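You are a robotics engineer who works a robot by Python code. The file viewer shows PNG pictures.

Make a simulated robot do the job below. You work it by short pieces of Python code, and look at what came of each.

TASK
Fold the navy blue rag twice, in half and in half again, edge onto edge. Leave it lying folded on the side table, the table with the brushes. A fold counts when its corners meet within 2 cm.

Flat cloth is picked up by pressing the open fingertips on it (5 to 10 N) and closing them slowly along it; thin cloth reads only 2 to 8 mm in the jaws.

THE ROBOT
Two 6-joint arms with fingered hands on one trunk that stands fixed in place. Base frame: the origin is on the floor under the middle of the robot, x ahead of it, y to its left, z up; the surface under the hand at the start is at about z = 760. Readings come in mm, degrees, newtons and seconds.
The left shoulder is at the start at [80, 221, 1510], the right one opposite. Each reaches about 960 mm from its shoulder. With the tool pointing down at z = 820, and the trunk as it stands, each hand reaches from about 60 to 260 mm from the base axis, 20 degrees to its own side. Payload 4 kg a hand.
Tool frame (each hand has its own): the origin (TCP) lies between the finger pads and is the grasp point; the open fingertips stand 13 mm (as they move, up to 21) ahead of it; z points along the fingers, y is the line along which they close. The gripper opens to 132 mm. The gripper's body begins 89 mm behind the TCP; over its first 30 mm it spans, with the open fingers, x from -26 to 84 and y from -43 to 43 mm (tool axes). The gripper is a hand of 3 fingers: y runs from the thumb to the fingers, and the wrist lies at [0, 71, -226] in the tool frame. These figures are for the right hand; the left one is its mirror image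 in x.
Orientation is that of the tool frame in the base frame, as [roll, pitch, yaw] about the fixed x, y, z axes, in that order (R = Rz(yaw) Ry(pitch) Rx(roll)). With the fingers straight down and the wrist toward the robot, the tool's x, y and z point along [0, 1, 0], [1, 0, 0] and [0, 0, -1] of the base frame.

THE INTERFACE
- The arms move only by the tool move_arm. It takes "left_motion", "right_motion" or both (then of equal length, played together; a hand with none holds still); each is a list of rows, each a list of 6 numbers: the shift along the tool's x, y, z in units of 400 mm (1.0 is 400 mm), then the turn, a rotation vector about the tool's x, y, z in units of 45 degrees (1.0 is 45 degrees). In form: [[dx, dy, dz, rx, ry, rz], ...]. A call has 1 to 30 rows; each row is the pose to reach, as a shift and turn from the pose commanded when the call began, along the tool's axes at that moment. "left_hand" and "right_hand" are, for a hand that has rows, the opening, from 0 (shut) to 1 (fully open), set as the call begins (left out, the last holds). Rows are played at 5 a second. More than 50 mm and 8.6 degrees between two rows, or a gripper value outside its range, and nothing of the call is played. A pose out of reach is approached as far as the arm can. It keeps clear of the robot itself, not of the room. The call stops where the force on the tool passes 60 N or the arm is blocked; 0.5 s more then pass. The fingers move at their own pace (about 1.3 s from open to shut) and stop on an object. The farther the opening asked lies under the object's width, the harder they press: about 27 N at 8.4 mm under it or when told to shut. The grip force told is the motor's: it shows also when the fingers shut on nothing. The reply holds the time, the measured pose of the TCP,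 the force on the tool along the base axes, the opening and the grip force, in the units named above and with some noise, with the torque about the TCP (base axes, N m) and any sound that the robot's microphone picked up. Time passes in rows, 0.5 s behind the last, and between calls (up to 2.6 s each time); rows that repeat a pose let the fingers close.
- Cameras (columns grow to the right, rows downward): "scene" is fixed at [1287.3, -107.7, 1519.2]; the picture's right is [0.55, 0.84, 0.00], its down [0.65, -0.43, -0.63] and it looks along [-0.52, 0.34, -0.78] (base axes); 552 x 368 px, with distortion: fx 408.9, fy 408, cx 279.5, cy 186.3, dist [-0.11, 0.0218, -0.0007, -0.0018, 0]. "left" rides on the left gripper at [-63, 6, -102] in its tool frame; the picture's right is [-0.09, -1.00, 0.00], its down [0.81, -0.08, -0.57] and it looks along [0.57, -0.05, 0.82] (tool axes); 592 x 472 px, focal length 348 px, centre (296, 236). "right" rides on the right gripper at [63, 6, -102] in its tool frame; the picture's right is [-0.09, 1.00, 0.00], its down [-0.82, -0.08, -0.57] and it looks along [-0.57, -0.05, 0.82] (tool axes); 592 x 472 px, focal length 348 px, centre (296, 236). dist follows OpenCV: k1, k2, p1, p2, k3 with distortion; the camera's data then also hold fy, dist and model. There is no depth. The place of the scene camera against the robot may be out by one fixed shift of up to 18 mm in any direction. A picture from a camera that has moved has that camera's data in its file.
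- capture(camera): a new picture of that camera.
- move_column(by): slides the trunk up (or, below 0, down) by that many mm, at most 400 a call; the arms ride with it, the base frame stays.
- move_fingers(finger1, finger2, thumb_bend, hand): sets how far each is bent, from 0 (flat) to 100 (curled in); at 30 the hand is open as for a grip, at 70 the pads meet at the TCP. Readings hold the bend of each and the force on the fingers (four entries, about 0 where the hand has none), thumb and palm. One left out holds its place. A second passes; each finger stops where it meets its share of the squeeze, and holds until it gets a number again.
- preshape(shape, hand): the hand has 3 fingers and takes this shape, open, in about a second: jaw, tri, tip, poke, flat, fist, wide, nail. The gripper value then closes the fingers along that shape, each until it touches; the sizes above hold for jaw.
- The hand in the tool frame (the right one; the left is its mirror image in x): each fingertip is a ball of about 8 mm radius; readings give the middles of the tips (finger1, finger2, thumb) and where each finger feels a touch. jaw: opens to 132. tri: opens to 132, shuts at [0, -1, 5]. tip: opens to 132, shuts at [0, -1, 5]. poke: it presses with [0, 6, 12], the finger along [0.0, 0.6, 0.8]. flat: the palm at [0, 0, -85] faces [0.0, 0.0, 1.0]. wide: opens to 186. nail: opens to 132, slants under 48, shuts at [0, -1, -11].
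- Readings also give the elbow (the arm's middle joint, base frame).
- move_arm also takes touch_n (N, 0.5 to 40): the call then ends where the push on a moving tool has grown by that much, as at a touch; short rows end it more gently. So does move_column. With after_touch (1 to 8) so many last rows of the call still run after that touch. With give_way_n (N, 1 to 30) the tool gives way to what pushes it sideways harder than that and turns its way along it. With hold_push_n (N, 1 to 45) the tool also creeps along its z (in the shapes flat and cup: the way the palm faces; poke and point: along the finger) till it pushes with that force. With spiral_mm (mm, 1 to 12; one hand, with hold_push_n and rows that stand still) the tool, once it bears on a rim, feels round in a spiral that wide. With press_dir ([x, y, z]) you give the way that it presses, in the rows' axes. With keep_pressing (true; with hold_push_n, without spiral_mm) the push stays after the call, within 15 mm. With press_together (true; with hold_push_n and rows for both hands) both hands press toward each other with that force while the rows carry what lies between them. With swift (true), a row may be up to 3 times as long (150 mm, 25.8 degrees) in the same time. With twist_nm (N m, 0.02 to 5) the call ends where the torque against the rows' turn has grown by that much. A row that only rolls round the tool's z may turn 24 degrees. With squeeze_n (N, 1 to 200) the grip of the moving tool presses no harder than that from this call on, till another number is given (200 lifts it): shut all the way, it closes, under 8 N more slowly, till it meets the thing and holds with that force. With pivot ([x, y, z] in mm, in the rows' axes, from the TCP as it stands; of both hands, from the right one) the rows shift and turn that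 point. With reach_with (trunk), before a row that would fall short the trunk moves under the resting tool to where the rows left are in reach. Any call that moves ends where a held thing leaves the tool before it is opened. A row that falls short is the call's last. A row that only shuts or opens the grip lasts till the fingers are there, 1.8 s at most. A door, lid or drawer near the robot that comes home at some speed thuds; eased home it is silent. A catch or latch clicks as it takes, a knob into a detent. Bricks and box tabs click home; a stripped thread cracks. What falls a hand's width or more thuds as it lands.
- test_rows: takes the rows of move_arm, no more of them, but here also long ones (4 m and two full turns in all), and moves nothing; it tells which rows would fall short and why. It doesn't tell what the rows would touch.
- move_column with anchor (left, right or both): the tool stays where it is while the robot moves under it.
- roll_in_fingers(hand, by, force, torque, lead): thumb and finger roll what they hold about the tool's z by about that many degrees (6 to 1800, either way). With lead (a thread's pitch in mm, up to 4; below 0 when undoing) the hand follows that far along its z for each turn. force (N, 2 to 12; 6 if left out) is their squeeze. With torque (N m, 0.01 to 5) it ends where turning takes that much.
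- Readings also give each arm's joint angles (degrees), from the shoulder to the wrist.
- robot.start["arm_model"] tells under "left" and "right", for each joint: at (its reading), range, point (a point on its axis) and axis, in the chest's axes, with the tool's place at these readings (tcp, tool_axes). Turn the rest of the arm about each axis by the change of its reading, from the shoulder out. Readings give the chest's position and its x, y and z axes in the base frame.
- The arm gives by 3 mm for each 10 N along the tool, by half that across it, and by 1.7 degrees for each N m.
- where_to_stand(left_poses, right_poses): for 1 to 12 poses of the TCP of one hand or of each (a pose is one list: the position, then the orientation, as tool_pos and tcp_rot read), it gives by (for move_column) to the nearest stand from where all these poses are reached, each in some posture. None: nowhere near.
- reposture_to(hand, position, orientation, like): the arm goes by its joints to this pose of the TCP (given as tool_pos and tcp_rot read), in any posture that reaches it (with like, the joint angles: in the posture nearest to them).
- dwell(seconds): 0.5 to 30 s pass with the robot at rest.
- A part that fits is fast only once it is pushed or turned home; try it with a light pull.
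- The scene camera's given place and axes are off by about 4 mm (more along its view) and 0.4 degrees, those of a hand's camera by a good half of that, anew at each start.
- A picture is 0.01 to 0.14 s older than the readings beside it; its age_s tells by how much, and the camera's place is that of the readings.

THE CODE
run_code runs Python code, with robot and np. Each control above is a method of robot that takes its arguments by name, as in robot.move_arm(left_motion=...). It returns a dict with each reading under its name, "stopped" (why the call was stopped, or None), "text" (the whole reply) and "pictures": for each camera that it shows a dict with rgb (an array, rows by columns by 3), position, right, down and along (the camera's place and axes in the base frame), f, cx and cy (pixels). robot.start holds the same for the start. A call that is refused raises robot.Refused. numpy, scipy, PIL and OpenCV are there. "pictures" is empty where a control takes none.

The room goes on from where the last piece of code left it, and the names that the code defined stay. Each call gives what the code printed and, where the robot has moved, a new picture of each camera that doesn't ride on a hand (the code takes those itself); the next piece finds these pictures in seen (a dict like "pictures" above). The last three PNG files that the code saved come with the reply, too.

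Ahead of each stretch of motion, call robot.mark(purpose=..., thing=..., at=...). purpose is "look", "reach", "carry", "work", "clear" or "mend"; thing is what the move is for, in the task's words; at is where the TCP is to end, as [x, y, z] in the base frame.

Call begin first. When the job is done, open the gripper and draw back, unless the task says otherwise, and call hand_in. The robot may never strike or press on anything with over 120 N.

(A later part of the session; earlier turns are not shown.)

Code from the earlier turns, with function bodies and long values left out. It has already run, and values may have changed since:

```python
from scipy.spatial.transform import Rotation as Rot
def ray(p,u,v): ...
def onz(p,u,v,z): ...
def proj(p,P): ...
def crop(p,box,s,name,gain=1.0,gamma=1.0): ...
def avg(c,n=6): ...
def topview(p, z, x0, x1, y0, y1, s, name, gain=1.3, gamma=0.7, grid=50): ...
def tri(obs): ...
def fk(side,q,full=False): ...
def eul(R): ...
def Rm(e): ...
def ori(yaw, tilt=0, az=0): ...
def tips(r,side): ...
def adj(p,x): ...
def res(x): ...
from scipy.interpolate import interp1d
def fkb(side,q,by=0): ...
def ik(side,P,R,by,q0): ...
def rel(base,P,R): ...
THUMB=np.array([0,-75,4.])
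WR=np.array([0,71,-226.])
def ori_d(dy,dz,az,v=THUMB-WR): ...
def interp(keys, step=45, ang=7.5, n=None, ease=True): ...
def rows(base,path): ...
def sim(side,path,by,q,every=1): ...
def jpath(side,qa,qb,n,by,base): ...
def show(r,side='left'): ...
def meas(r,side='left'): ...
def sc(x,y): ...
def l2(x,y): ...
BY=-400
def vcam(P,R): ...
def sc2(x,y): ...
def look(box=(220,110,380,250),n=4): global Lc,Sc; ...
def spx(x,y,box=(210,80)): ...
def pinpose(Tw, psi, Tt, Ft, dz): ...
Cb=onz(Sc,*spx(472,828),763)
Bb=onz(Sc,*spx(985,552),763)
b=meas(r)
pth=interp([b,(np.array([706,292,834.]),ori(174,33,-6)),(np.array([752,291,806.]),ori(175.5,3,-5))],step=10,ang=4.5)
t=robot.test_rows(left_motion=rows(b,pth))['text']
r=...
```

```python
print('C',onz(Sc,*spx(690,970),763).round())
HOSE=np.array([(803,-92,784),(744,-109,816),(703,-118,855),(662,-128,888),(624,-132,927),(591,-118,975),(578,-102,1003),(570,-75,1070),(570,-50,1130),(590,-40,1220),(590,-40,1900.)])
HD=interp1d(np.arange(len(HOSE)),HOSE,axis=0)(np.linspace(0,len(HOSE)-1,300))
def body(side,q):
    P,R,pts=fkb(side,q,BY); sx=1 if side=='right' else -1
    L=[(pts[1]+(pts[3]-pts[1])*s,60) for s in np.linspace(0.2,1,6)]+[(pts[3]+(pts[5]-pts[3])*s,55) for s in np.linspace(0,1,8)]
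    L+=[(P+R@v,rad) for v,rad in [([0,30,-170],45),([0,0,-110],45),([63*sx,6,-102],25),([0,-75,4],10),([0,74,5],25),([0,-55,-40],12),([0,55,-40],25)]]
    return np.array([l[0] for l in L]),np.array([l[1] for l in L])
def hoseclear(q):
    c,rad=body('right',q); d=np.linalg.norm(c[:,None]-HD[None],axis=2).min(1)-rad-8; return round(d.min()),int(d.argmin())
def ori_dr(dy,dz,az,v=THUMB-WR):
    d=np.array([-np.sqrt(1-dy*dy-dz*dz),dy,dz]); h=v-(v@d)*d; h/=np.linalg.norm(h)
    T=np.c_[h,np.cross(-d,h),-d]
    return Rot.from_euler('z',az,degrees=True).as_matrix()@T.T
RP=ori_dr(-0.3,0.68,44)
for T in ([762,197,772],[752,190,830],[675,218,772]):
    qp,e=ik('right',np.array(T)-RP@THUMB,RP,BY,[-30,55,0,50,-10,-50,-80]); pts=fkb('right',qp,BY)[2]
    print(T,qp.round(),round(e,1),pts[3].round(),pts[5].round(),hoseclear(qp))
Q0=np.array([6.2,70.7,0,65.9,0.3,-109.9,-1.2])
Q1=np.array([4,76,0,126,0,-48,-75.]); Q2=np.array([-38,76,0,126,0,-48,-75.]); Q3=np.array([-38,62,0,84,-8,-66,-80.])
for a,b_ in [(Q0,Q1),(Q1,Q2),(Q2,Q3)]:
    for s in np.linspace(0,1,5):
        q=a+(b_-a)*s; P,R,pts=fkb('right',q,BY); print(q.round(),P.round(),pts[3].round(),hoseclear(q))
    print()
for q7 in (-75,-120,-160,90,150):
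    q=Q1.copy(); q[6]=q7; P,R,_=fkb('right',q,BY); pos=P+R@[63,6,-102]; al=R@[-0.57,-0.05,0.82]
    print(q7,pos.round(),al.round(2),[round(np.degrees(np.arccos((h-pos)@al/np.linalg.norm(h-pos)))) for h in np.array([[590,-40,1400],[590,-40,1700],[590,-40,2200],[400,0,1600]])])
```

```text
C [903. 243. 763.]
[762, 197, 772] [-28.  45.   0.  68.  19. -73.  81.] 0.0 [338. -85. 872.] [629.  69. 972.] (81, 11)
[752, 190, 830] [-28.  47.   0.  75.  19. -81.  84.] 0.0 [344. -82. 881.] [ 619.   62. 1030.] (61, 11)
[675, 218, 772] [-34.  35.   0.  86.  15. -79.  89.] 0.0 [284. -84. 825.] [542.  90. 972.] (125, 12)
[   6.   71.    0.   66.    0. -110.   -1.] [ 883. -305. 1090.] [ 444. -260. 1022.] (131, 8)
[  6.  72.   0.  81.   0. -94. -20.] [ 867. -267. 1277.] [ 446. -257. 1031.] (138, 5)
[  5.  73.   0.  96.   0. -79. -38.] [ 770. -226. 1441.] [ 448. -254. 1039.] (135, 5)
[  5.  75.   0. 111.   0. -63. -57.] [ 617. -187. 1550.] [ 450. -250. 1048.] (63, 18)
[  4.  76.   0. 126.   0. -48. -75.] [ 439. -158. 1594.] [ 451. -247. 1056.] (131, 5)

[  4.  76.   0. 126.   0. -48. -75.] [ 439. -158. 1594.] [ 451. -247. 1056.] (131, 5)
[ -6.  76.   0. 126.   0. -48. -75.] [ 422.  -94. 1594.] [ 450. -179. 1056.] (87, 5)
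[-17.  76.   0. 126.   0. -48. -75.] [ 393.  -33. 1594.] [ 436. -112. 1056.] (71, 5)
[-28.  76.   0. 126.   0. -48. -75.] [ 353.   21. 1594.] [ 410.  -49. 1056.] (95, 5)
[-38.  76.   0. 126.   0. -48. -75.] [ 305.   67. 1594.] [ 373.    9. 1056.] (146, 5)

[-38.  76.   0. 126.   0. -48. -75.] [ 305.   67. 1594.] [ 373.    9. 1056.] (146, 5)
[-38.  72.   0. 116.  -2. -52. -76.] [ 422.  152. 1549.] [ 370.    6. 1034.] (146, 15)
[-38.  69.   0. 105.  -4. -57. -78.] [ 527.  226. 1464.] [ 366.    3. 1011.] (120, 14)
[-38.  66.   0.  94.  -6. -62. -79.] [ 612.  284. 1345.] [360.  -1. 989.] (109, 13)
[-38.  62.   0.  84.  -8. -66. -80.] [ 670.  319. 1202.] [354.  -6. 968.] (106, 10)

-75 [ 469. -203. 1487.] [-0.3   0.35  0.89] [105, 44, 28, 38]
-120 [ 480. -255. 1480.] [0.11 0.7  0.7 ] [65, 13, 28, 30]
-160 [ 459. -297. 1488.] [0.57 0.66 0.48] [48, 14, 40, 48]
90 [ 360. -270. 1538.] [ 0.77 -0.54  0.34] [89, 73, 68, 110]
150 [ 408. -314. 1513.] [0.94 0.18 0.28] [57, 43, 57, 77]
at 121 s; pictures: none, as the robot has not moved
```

```python
def jkeys(side,keys,base,n=None,step=42,ang=7.5):
    from scipy.interpolate import PchipInterpolator
    keys=np.array(keys,float); f=PchipInterpolator(np.arange(len(keys)),keys)
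    ss=np.linspace(0,len(keys)-1,200); F=[fkb(side,f(s),BY)[:2] for s in ss]
    d=[max(np.linalg.norm(F[i+1][0]-F[i][0])/step,np.degrees(Rot.from_matrix(F[i][1].T@F[i+1][1]).magnitude())/ang) for i in range(199)]
    c=np.r_[0,np.cumsum(d)]
    if n is None: n=int(np.ceil(c[-1]))+2
    w=np.ones(n); w[[0,-1]]=0.35; w[[1,-2]]=0.75; t=np.interp(np.cumsum(w)/w.sum()*c[-1],c,ss)
    P0,R0_=F[0]; out=[]
    for s in t:
        P,R,_=fkb(side,f(s),BY); out.append((P-P0+base[0],R@R0_.T@base[1]))
    return out
br=meas(r,'right'); qr=np.array(r['right_joint angles']); print(qr)
Q1=np.array([8,76,0,126,0,-48,-110.])
pr=jkeys('right',[qr,(qr+Q1)/2+[4,0,0,0,0,0,0],Q1],br); print(len(pr))
b=meas(r)
pl=interp([b,(np.array([705,286,836.]),ori(172,30,-8)),(np.array([655,280,846.]),ori(170,55,-10))],n=len(pr))
t=robot.test_rows(left_motion=rows(b,pl),right_motion=rows(br,pr))['text']; print(t)
if t.startswith('every'):
    robot.mark(purpose='mend',thing='navy blue rag',at=[655,280,846])
    r=robot.move_arm(left_motion=rows(b,pl),right_motion=rows(br,pr)); show(r); show(r,'right'); look((210,80,370,220))
    Rc=avg('right',2); crop(Rc,(0,0,592,472),2,'b.png',1.0,1.0)
```

```text
[   6.2   70.6    0.    65.9    0.3 -109.8   -1.2]
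24
every row is in reach
left fingertips at the last pose, as now bent (base frame): [[659.0, 291.0, 844.0], [655.0, 267.0, 843.0], [663.0, 278.0, 854.0]]
right fingertips at the last pose, as now bent (base frame): [[514.0, -141.0, 1514.0], [495.0, -130.0, 1524.0], [495.0, -243.0, 1621.0]]
t 126.9 stopped None
  tool_pos [651.7, 280.0, 847.4]
  tcp_rot [-125.2, 0.0, -99.8]
  contact_force [-0.6, -0.5, -0.3]
  grip_width 0.0
  finger_force 24.4
  finger forces [0.0, 0.0, 0.0, 0.0, 0.0, 0.0]
  fingertips [[-11.7, 0.8, 4.2], [11.9, 0.7, 3.6], [0.3, -11.2, 3.1]]
  joint angles [15.5, 4.8, 0.0, 123.2, 41.0, -40.2, 148.7]
  elbow [146.3, 239.6, 739.6]
  tips [[656.6, 291.0, 844.3], [652.2, 267.8, 844.8], [660.5, 278.2, 854.8]] chest [2.4, 0.2, 1110.4]
["left joints allow a turn about the tool's z of: [120.0, -10.0]", "right joints allow a turn about the tool's z of: [300.0, -40.0]"]
t 126.9 stopped None
  tool_pos [496.0, -190.2, 1567.5]
  tcp_rot [-49.3, 24.4, -30.4]
  contact_force [0.6, -0.6, 0.0]
  grip_width 132.3
  finger_force 0.1
  finger forces [0.0, 0.0, 0.0, 0.1, 0.0, 0.1]
  fingertips [[12.2, 73.8, 5.1], [-12.4, 73.7, 4.7], [0.1, -75.0, 3.7]]
  joint angles [7.3, 75.7, 0.0, 126.2, -0.8, -47.8, -110.4]
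  elbow [449.6, -268.5, 1055.7]
  tips [[513.1, -140.0, 1514.5], [493.6, -128.9, 1524.5], [493.9, -242.4, 1621.4]] chest [2.4, 0.2, 1110.4]
["left joints allow a turn about the tool's z of: [120.0, -10.0]", "right joints allow a turn about the tool's z of: [300.0, -40.0]"]
at 127 s; pictures: scene, c.png, b.png
```

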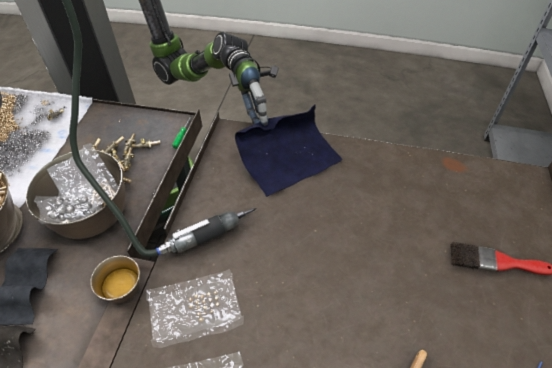

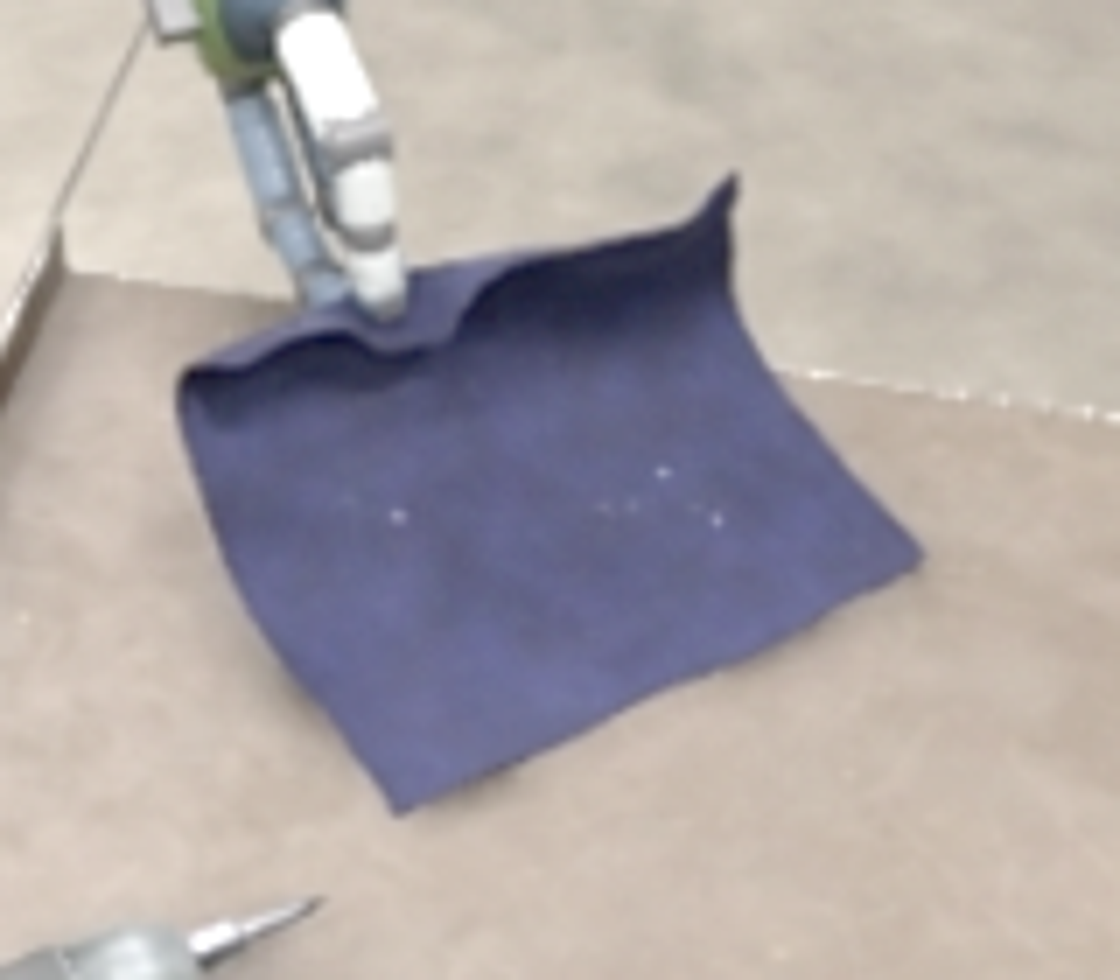

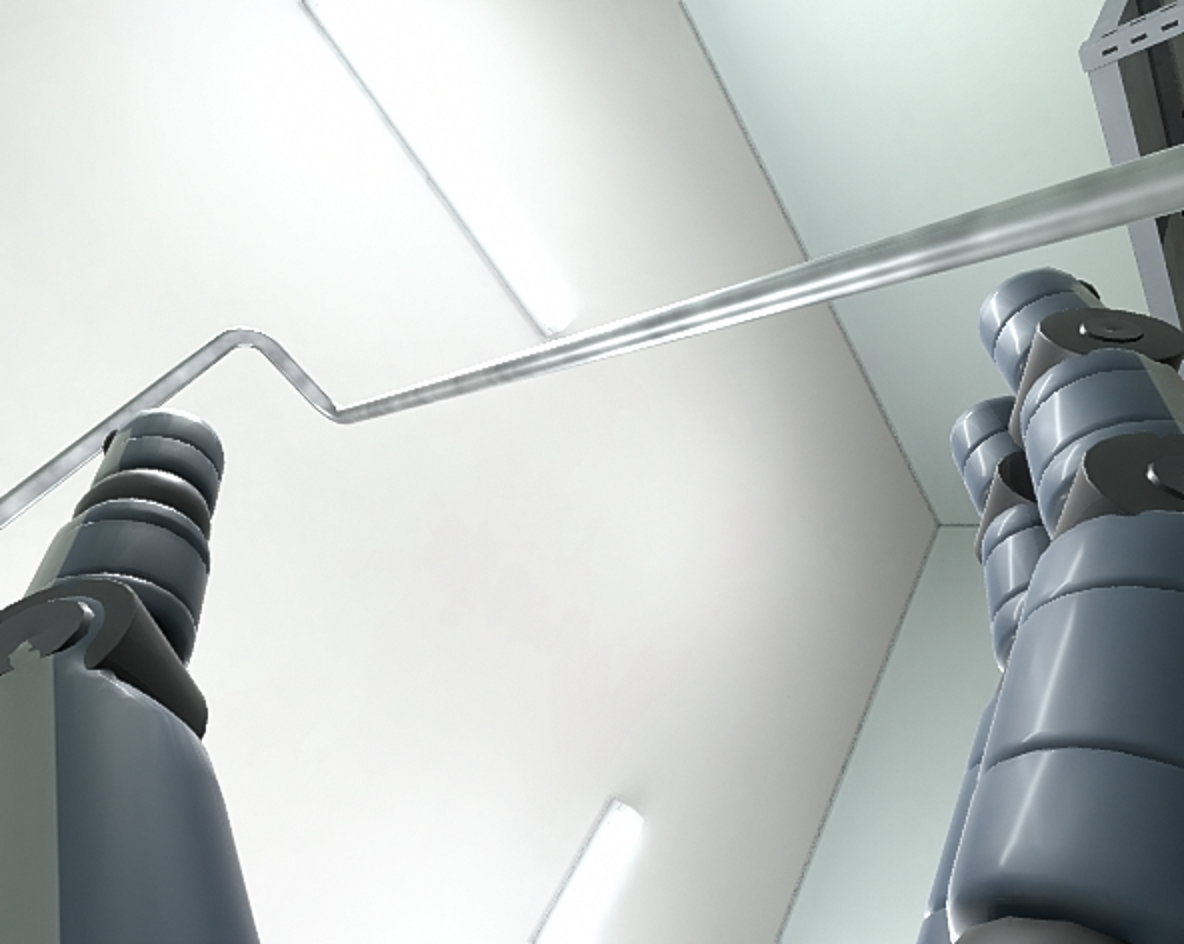

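```python
print(Rc['position'])
for (x,y1,y2) in [(1180,146,212),(830,257,301),(560,338,367),(350,404,423)]:
    o,d1=ray(Rc,*l2(x,y1)); _,d2=ray(Rc,*l2(x,y2)); d=d1+d2; d/=np.linalg.norm(d)
    az=[np.degrees(np.arctan2(v[1],v[0])) for v in(d1,d2)]
    print(x,np.round(az,1),'el',np.degrees(np.arcsin(d[2])).round(1),'horizontal dist for 20 mm dia',round(20/np.radians(abs(az[0]-az[1]))))
o,d=ray(Rc,*l2(1000,228)); u=d[:2]/np.linalg.norm(d[:2])
for k in (150,200,225,250,275,300): 
    p=o[:2]+k*u; print(k,p.round(),'radius from shoulder',np.linalg.norm(p-[79,-221]).round(),proj(Sc,[[*p,1200],[*p,1250],[*p,1300]]).round().tolist())
```

```text
[ 484.7 -269.  1475.7]
1180 [68.3 72.1] el 7.9 horizontal dist for 20 mm dia 303
830 [68.5 72.1] el 28.6 horizontal dist for 20 mm dia 321
560 [68.2 71.7] el 50.2 horizontal dist for 20 mm dia 331
350 [68.3 71.9] el 67.3 horizontal dist for 20 mm dia 317
150 [ 536. -128.] radius from shoulder 466.0 [[11.0, 14.0], [-3.0, -15.0], [-19.0, -47.0]]
200 [553. -81.] radius from shoulder 494.0 [[41.0, 9.0], [28.0, -20.0], [15.0, -52.0]]
225 [561. -57.] radius from shoulder 509.0 [[56.0, 7.0], [44.0, -22.0], [31.0, -54.0]]
250 [570. -34.] radius from shoulder 525.0 [[71.0, 5.0], [60.0, -24.0], [48.0, -57.0]]
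275 [578. -10.] radius from shoulder 542.0 [[86.0, 3.0], [76.0, -27.0], [65.0, -59.0]]
300 [587.  13.] radius from shoulder 559.0 [[101.0, 1.0], [92.0, -29.0], [82.0, -61.0]]
at 127 s; pictures: none, as the robot has not moved
```

```python
HOSE[-2]=(570,-34,1200); HOSE[-1]=(570,-34,1900)
HD=interp1d(np.arange(len(HOSE)),HOSE,axis=0)(np.linspace(0,len(HOSE)-1,300))
Cb=onz(Sc,*spx(398,815),763); Bb=onz(Sc,*spx(925,555),763); print(Cb.round(),Bb.round())
br=meas(r,'right'); qr=np.array(r['right_joint angles']); qlc=np.array(r['left_joint angles'])
Th=np.array([775,215,880.])
qh,e=ik('right',Th-RP@THUMB,RP,BY,[-30,55,0,50,10,-60,80]); print(qh.round(),e)
Q2=np.array([-14,76,0,128,0,-42,-20.]); Q3=np.array([-39,75,0,124,0,-46,70.]); Q4=np.array([-40,62,0,92,8,-66,82.]); Q5=np.array([-35,55,0,76,15,-76,84.])
from scipy.interpolate import PchipInterpolator
f=PchipInterpolator(np.arange(6),np.array([qr,Q2,Q3,Q4,Q5,qh]))
cl,rl=body('left',qlc)
for s in np.linspace(0,5,21):
    q=f(s); P,R,pts=fkb('right',q,BY); c,rad=body('right',q)
    dl=(np.linalg.norm(c[:,None]-cl[None],axis=2)-rad[:,None]-rl[None]).min()
    print(q.round(),P.round(),pts[5].round(),hoseclear(q),round(dl))
```

```text
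[799. 198. 763.] [802. 420. 763.]
[-29.  56.   0.  66.  18. -81.  85.] 3.7303667084568807e-13
[   7.   76.    0.  126.   -1.  -48. -110.] [ 492. -190. 1569.] [ 357. -257. 1386.] (90, 18) 343
[  2.  76.   0. 127.  -1. -45. -88.] [ 437. -146. 1589.] [ 353. -232. 1385.] (123, 5) 337
[ -3.  76.   0. 128.  -0. -44. -65.] [ 384. -123. 1603.] [ 349. -207. 1385.] (100, 5) 330
[ -8.  76.   0. 128.  -0. -42. -43.] [ 342. -120. 1613.] [ 345. -182. 1384.] (81, 5) 323
[-14.  76.   0. 128.   0. -42. -20.] [ 319. -129. 1618.] [ 340. -156. 1384.] (72, 5) 313
[-21.  76.   0. 128.   0. -42.   6.] [ 320. -138. 1620.] [ 332. -124. 1384.] (76, 5) 294
[-29.  76.   0. 127.   0. -43.  34.] [ 350. -128. 1616.] [ 320.  -86. 1385.] (102, 5) 265
[-36.  75.   0. 126.   0. -44.  57.] [ 388.  -91. 1605.] [ 310.  -54. 1385.] (135, 5) 232
[-39.  75.   0. 124.   0. -46.  70.] [ 419.  -56. 1594.] [ 310.  -34. 1386.] (138, 18) 217
[-39.  73.   0. 119.   1. -49.  75.] [ 4.810e+02 -1.000e+00  1.569e+03] [ 338.   -8. 1380.] (57, 18) 211
[-40.  69.   0. 110.   3. -55.  78.] [ 578.   90. 1493.] [ 392.   39. 1355.] (21, 18) 203
[-40.  65.   0. 100.   6. -61.  81.] [ 660.  173. 1371.] [ 449.   89. 1308.] (110, 13) 196
[-40.  62.   0.  92.   8. -66.  82.] [ 702.  221. 1259.] [ 487.  122. 1258.] (110, 12) 193
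[-39.  60.   0.  87.  10. -69.  83.] [ 722.  239. 1176.] [ 513.  137. 1218.] (109, 12) 189
[-38.  57.   0.  83.  12. -72.  83.] [ 738.  239. 1099.] [ 538.  140. 1179.] (108, 11) 151
[-37.  56.   0.  79.  14. -74.  84.] [ 750.  228. 1036.] [ 561.  137. 1145.] (101, 11) 99
[-35.  55.   0.  76.  15. -76.  84.] [759. 215. 992.] [ 580.  130. 1122.] (95, 11) 60
[-34.  55.   0.  73.  16. -78.  84.] [767. 201. 962.] [ 597.  123. 1107.] (88, 11) 43
[-32.  55.   0.  70.  17. -79.  85.] [774. 184. 936.] [ 613.  113. 1095.] (81, 11) 40
[-30.  55.   0.  68.  18. -80.  85.] [781. 166. 917.] [ 628.  101. 1085.] (70, 10) 50
[-29.  56.   0.  66.  18. -81.  85.] [790. 146. 905.] [ 642.   87. 1080.] (57, 10) 69
at 127 s; pictures: none, as the robot has not moved
```

```python
Q2=np.array([-16,76,0,128,0,-42,-55.]); Q3=np.array([-42,75,0,123,0,-46,-5.]); Q4=np.array([-43,62,0,92,8,-66,40.]); Q5=np.array([-35,55,0,75,15,-76,76.])
Th=np.array([783,213,875.]); qh,e=ik('right',Th-RP@THUMB,RP,BY,qh)
K=np.array([qr,Q2,Q3,Q4,Q5,qh]); f=PchipInterpolator(np.arange(6),K); mh=999; ml=999
for s in np.linspace(0,5,61):
    q=f(s); c,rad=body('right',q)
    ml=min(ml,(np.linalg.norm(c[:,None]-cl[None],axis=2)-rad[:,None]-rl[None]).min()); mh=min(mh,hoseclear(q)[0])
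print(mh,ml)
pr=jkeys('right',K,br,step=46,ang=8); print(len(pr))
# take out the model's offset by the end
off=(Th-RP@THUMB)-pr[-1][0]; pr=[(P+off*(i+1)/len(pr),R) for i,(P,R) in enumerate(pr)]; print(off)
h=len(pr)//2
t=robot.test_rows(right_motion=rows(br,pr[:min(30,len(pr))]))['text']; print(t)
```

```text
54 40.18598679279981
45
[-4.32230967 -0.25685328  1.37414112]
right hand would fall short: row 30 (row 30: joint 4 at its end (1 is at the shoulder); short by 20.0 mm and 145.0 degrees; another posture of the arm reaches the last pose; with reach_with the robot looks for a place from which the rows are in reach)
right fingertips at the last pose, as now bent (base frame): [[571.0, 160.0, 1484.0], [589.0, 149.0, 1473.0], [615.0, 280.0, 1406.0]]
at 127 s; pictures: scene
```

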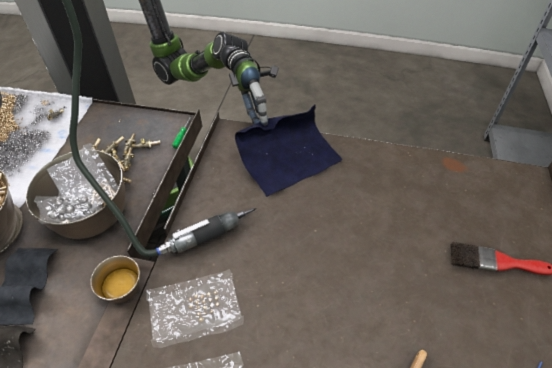

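```python
A1=pr[:22]; t=robot.test_rows(right_motion=rows(br,A1))['text']; print(t)
if t.startswith('every'):
    robot.mark(purpose='reach',thing='navy blue rag',at=[float(a) for a in pr[-1][0].round()])
    r=robot.move_arm(right_motion=rows(br,A1)); print(r['stopped'],r['right_joint angles'],r['right_tool_pos'],A1[-1][0].round())
    br=meas(r,'right'); A2=pr[22:]
    t=robot.test_rows(right_motion=rows(br,A2))['text']; print(t)
    if t.startswith('every') and r['stopped'] is None:
        r=robot.move_arm(right_motion=rows(br,A2))
        r=robot.move_fingers(finger1=100,finger2=100,hand='right')
        show(r,'right'); print(r['right_bend']); look((210,80,370,220))
        Rc=avg('right',2); crop(Rc,(0,0,592,472),2,'b.png',1.25,0.62)
```

```text
every row is in reach
right fingertips at the last pose, as now bent (base frame): [[296.0, -20.0, 1612.0], [313.0, -37.0, 1612.0], [410.0, 76.0, 1627.0]]
None [-42.2, 74.4, 0.0, 120.7, 0.7, -49.0, 2.7] [356.8, 25.2, 1617.6] [ 356.   24. 1616.]
every row is in reach
right fingertips at the last pose, as now bent (base frame): [[831.0, 80.0, 926.0], [816.0, 71.0, 910.0], [787.0, 213.0, 875.0]]
t 139.7 stopped None
  tool_pos [801.8, 145.1, 898.6]
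  tcp_rot [155.9, -42.3, 31.4]
  contact_force [0.6, -1.1, -0.2]
  grip_width 68.8
  finger_force 0.0
  finger forces [0.0, 0.1, 0.0, 0.1, 0.0, 0.1]
  fingertips [[12.1, 8.4, 4.5], [-12.4, 7.5, 4.9], [0.1, -75.0, 3.7]]
  joint angles [-28.2, 56.3, 0.0, 64.2, 18.4, -79.3, 84.0]
  elbow [372.6, -64.3, 933.9]
  tips [[814.8, 141.9, 906.2], [799.4, 133.3, 889.2], [786.5, 214.2, 873.5]] chest [4.3, 0.1, 1110.6]
[70.0, 70.0, 30.0]
at 140 s; pictures: scene, c.png, b.png
```

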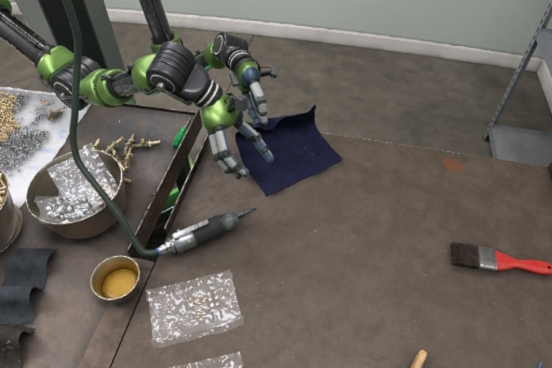

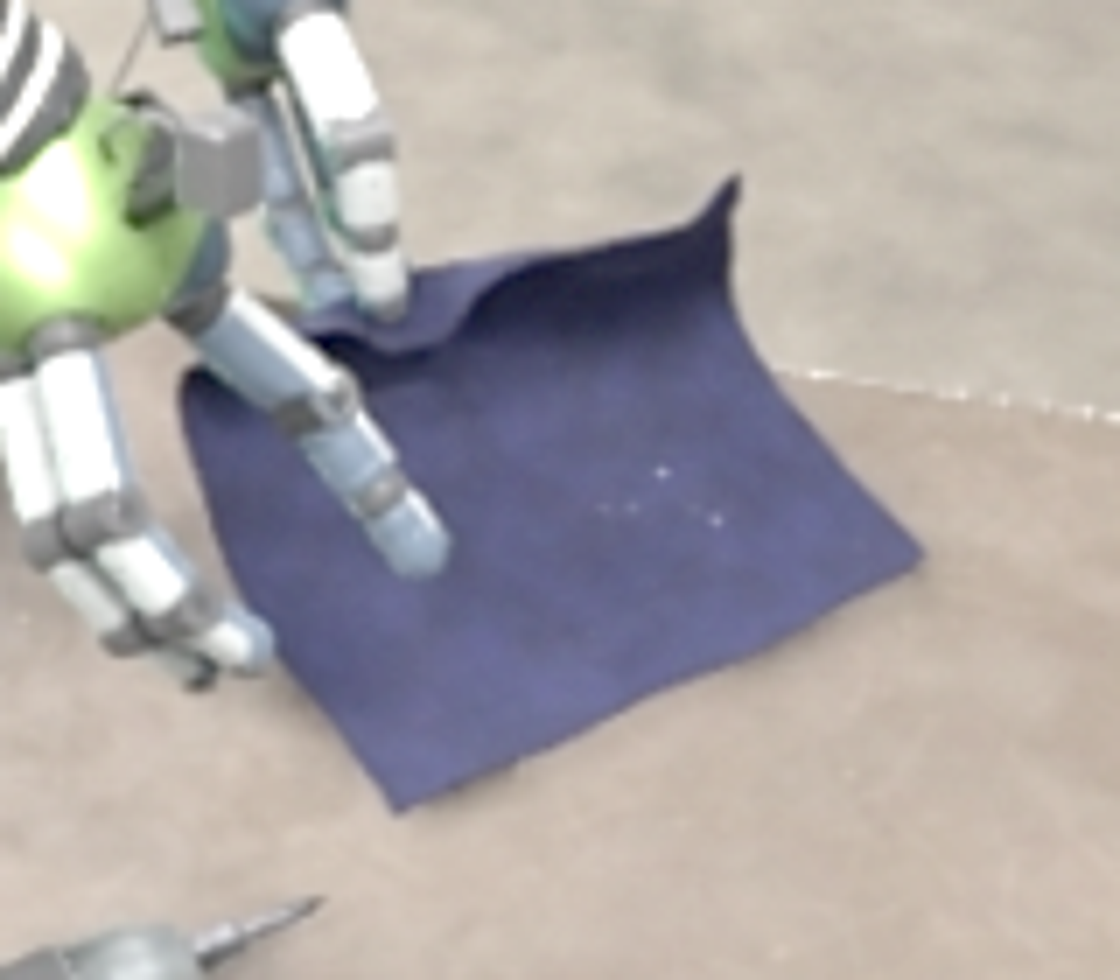

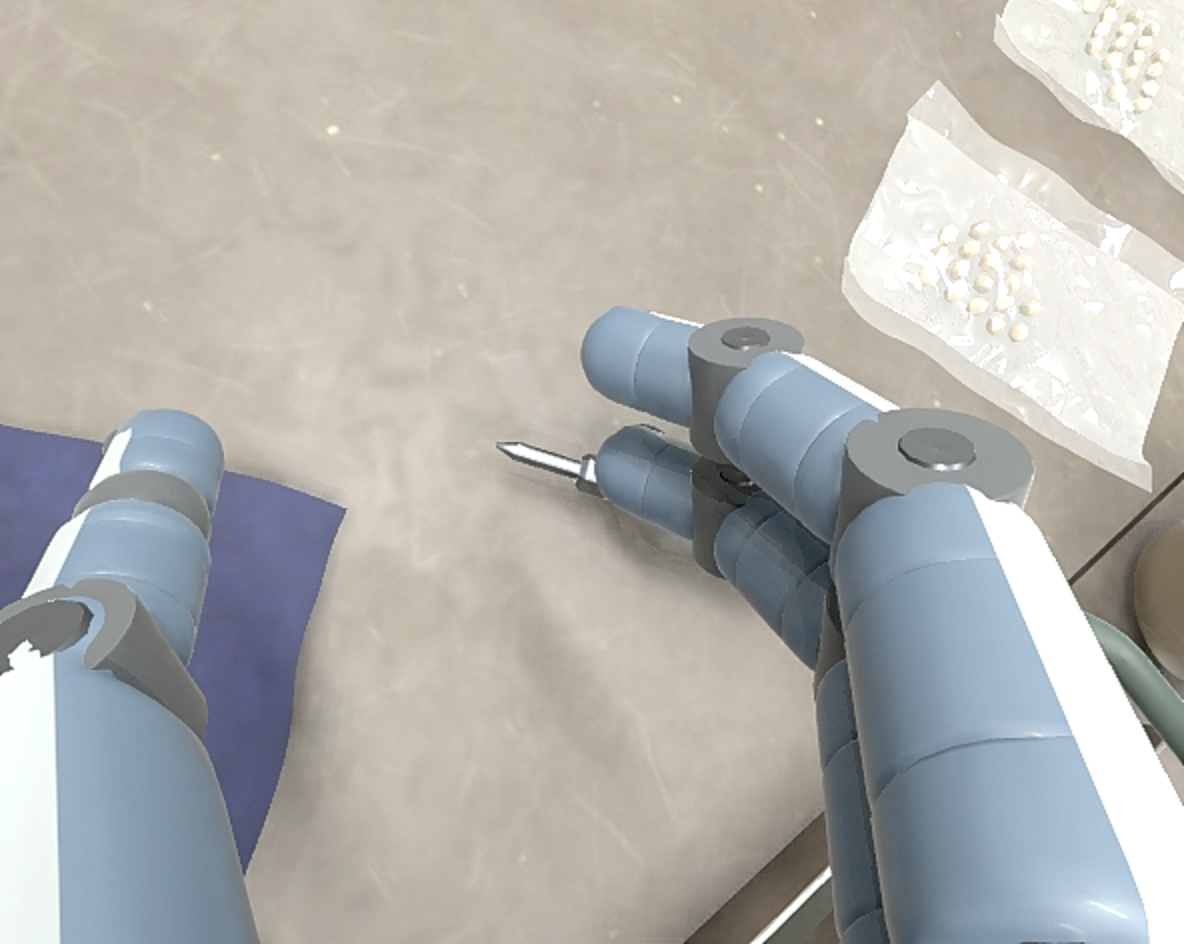

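```python
Cb=onz(Rc,*l2(346,508),763); print('C',Cb.round())
br=meas(r,'right'); RP=ori_dr(-0.32,0.68,36)
Tp=np.array([Cb[0]-10,Cb[1]+10,772.])
pr=interp([br,(Tp+[0,0,50]-RP@THUMB,RP)],step=18)
q=sim('right',pr[-1:],BY,r['right_joint angles']); print(hoseclear(q))
robot.mark(purpose='reach',thing='navy blue rag',at=[float(a) for a in (Tp-RP@THUMB).round()])
r=robot.move_arm(right_motion=rows(br,pr)); show(r,'right'); print(r['right_bend']); look((210,80,370,220))
Rc=avg('right',2); crop(Rc,(0,0,592,472),2,'b.png',1.25,0.62)
```

```text
C [797. 199. 763.]
0 [794. 139. 849.] [-30.  53.   0.  62.  12. -73.  90.] err 0.0 elbow [358. -60. 914.] wrist [ 640.  102. 1025.]
(83, 10)
t 141.4 stopped None
  tool_pos [794.4, 138.2, 849.8]
  tcp_rot [155.5, -41.5, 24.7]
  contact_force [0.1, -0.2, 0.5]
  grip_width 48.1
  finger_force 0.0
  finger forces [0.0, 0.0, 0.0, 0.0, 0.0, 0.0]
  fingertips [[11.7, -23.7, -29.9], [-11.9, -23.0, -29.9], [0.1, -75.0, 3.7]]
  joint angles [-29.8, 52.2, 0.0, 64.0, 12.6, -74.1, 90.4]
  elbow [359.5, -64.2, 912.0]
  tips [[777.7, 167.9, 870.6], [761.7, 159.9, 855.1], [787.3, 208.4, 824.1]] chest [4.2, 0.1, 1110.6]
["right joints allow a turn about the tool's z of: [70.0, -80.0]"]
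[93.0, 93.0, 30.0]
at 141 s; pictures: scene, c.png, b.png
```

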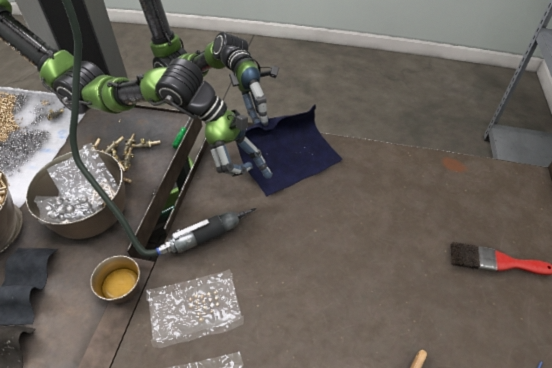

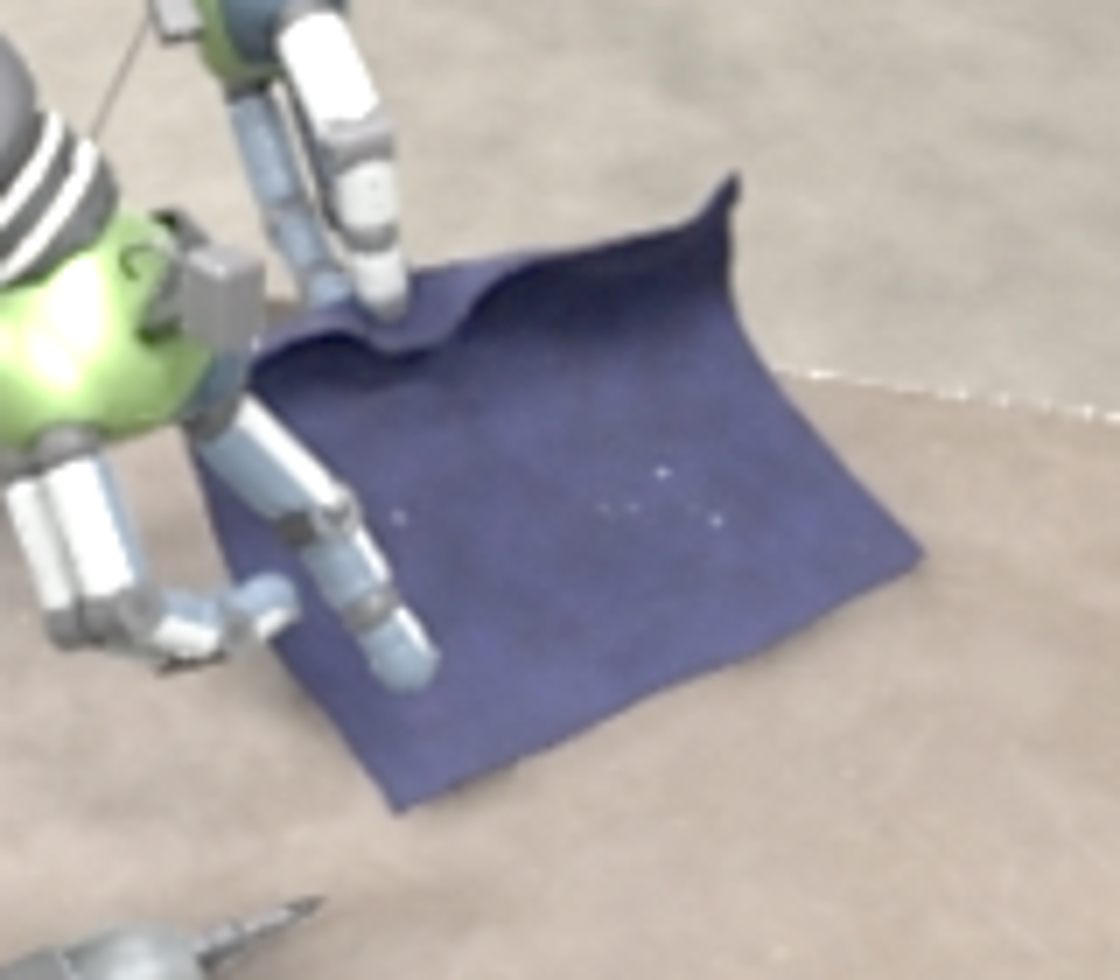

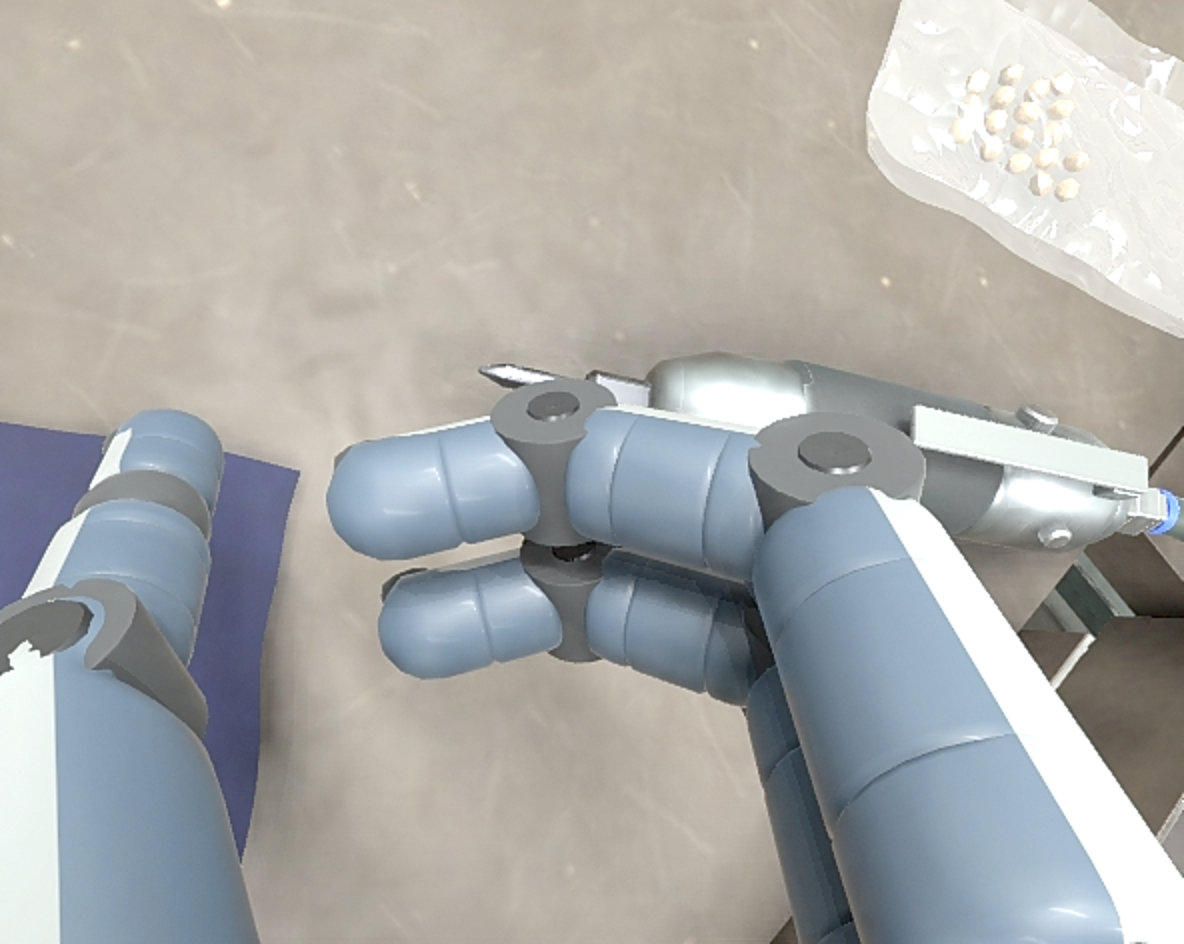

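```python
br=meas(r,'right')
r=robot.move_arm(right_motion=rows(br,[(br[0]-[0,0,k],br[1]) for k in (8,20,32,41,45)]))
br=meas(r,'right')
r=robot.move_arm(right_motion=[[0]*6]*5,hold_push_n=5,press_dir=[float(a) for a in br[1].T@[0,0,-1]],keep_pressing=True); show(r,'right')
b=meas(r)
pth=interp([b,(np.array([690,279,840.]),ori(173,28,-7)),(np.array([730,277,812.]),ori(175,0,-5))],step=9,ang=4.5)
t=robot.test_rows(left_motion=rows(b,pth))['text']; print(t)
if t.startswith('every') and r['right_contact_force'][2]>2.5:
    robot.mark(purpose='work',thing='navy blue rag',at=[730,277,812])
    r=robot.move_arm(left_motion=rows(b,pth)); show(r); print(r['right_contact_force'],tips(r,'right')[2])
look((210,80,370,220)); Rc=avg('right',2); crop(Rc,(0,0,592,472),2,'a.png',1.25,0.62)
```

```text
t 144.1 stopped None
  tool_pos [793.7, 138.9, 796.4]
  tcp_rot [155.7, -41.5, 24.6]
  contact_force [-0.3, -0.5, 2.0]
  grip_width 57.4
  finger_force 0.1
  finger forces [0.1, 0.1, 0.0, 0.0, 0.1, 0.0]
  fingertips [[12.0, -21.7, -44.1], [-12.0, -22.1, -43.8], [0.1, -75.0, 3.7]]
  joint angles [-29.7, 49.1, 0.0, 60.9, 13.2, -67.9, 88.8]
  elbow [345.3, -68.1, 893.5]
  tips [[767.2, 168.5, 827.8], [751.1, 161.4, 811.5], [786.6, 209.1, 770.8]] chest [3.9, -0.0, 1110.7]
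["right joints allow a turn about the tool's z of: [60.0, -70.0]"]
every row is in reach
left fingertips at the last pose, as now bent (base frame): [[731.0, 289.0, 809.0], [730.0, 265.0, 809.0], [742.0, 276.0, 810.0]]
at 144 s; pictures: scene, b.png, c.png, a.png
```

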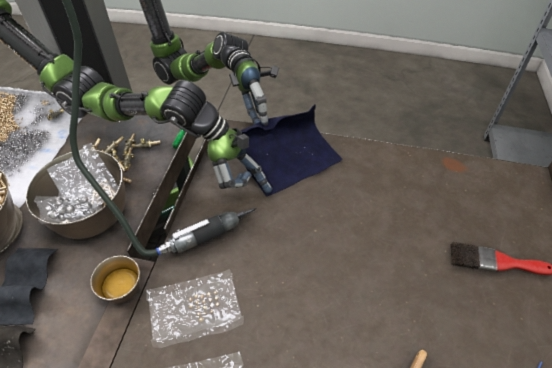

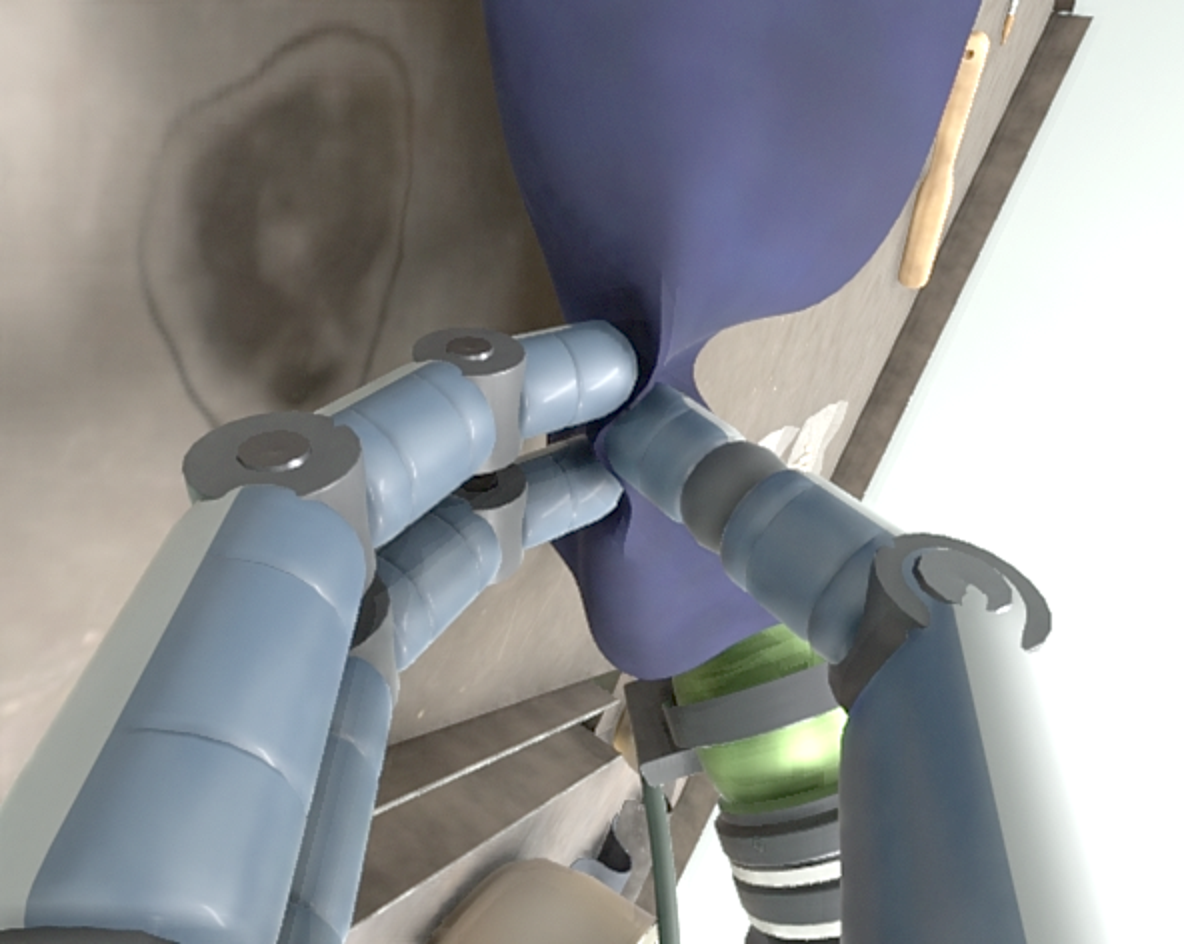

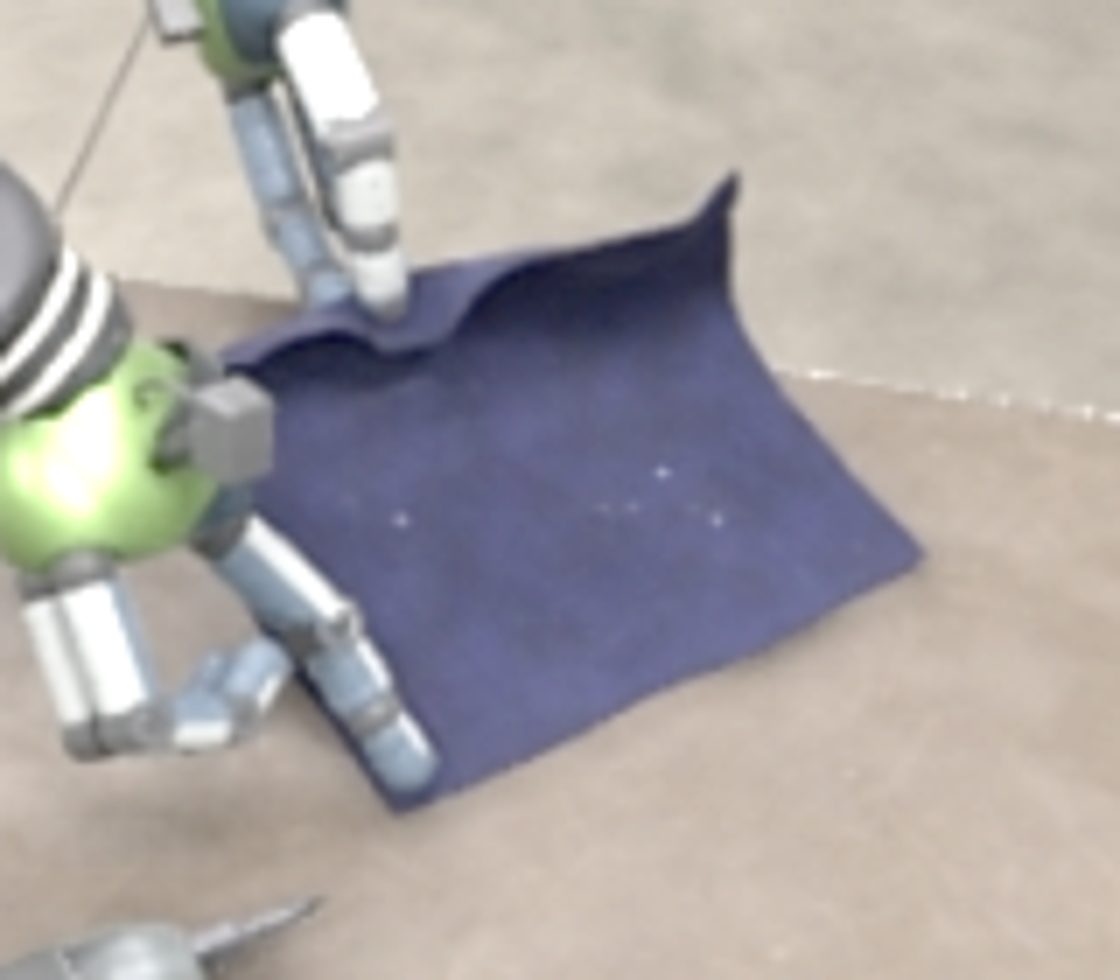

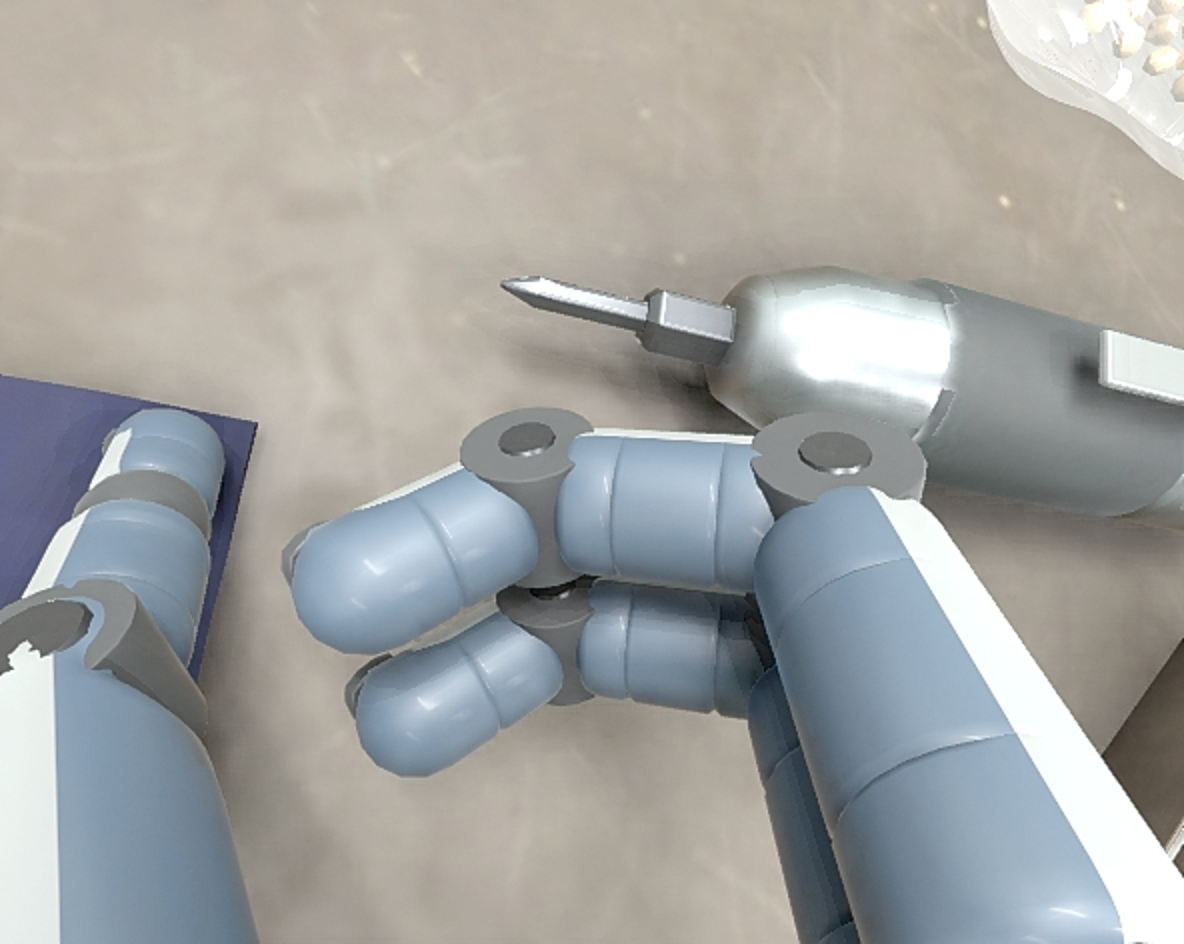

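```python
b=meas(r)
pth=interp([b,(np.array([690,285,838.]),ori(173,28,-7)),(np.array([730,284,810.]),ori(175,0,-5))],step=9,ang=4.5)
robot.mark(purpose='work',thing='navy blue rag',at=[730,284,810])
r=robot.move_arm(left_motion=rows(b,pth)); show(r); print(r['right_contact_force'],tips(r,'right')[2])
look((210,80,370,220))
```

```text
t 147.7 stopped None
  tool_pos [729.8, 284.4, 811.1]
  tcp_rot [-180.0, -0.1, -95.0]
  contact_force [-0.1, 0.8, 0.7]
  grip_width 0.0
  finger_force 25.4
  finger forces [0.1, 0.1, 0.1, 0.0, 0.0, 0.1]
  fingertips [[-11.7, 0.8, 4.2], [11.9, 0.7, 3.6], [0.3, -11.2, 3.1]]
  joint angles [6.9, 43.2, 0.0, 83.8, 7.8, -87.4, 170.5]
  elbow [361.9, 257.4, 863.2]
  tips [[730.0, 296.1, 806.9], [728.1, 272.6, 807.5], [740.9, 283.1, 808.0]] chest [4.4, -0.1, 1110.6]
["left joints allow a turn about the tool's z of: [80.0, 0.0]"]
[0.2, 0.3, 5.6] [785.52641536 207.95285444 770.11877629]
at 148 s; pictures: scene, b.png, c.png
```

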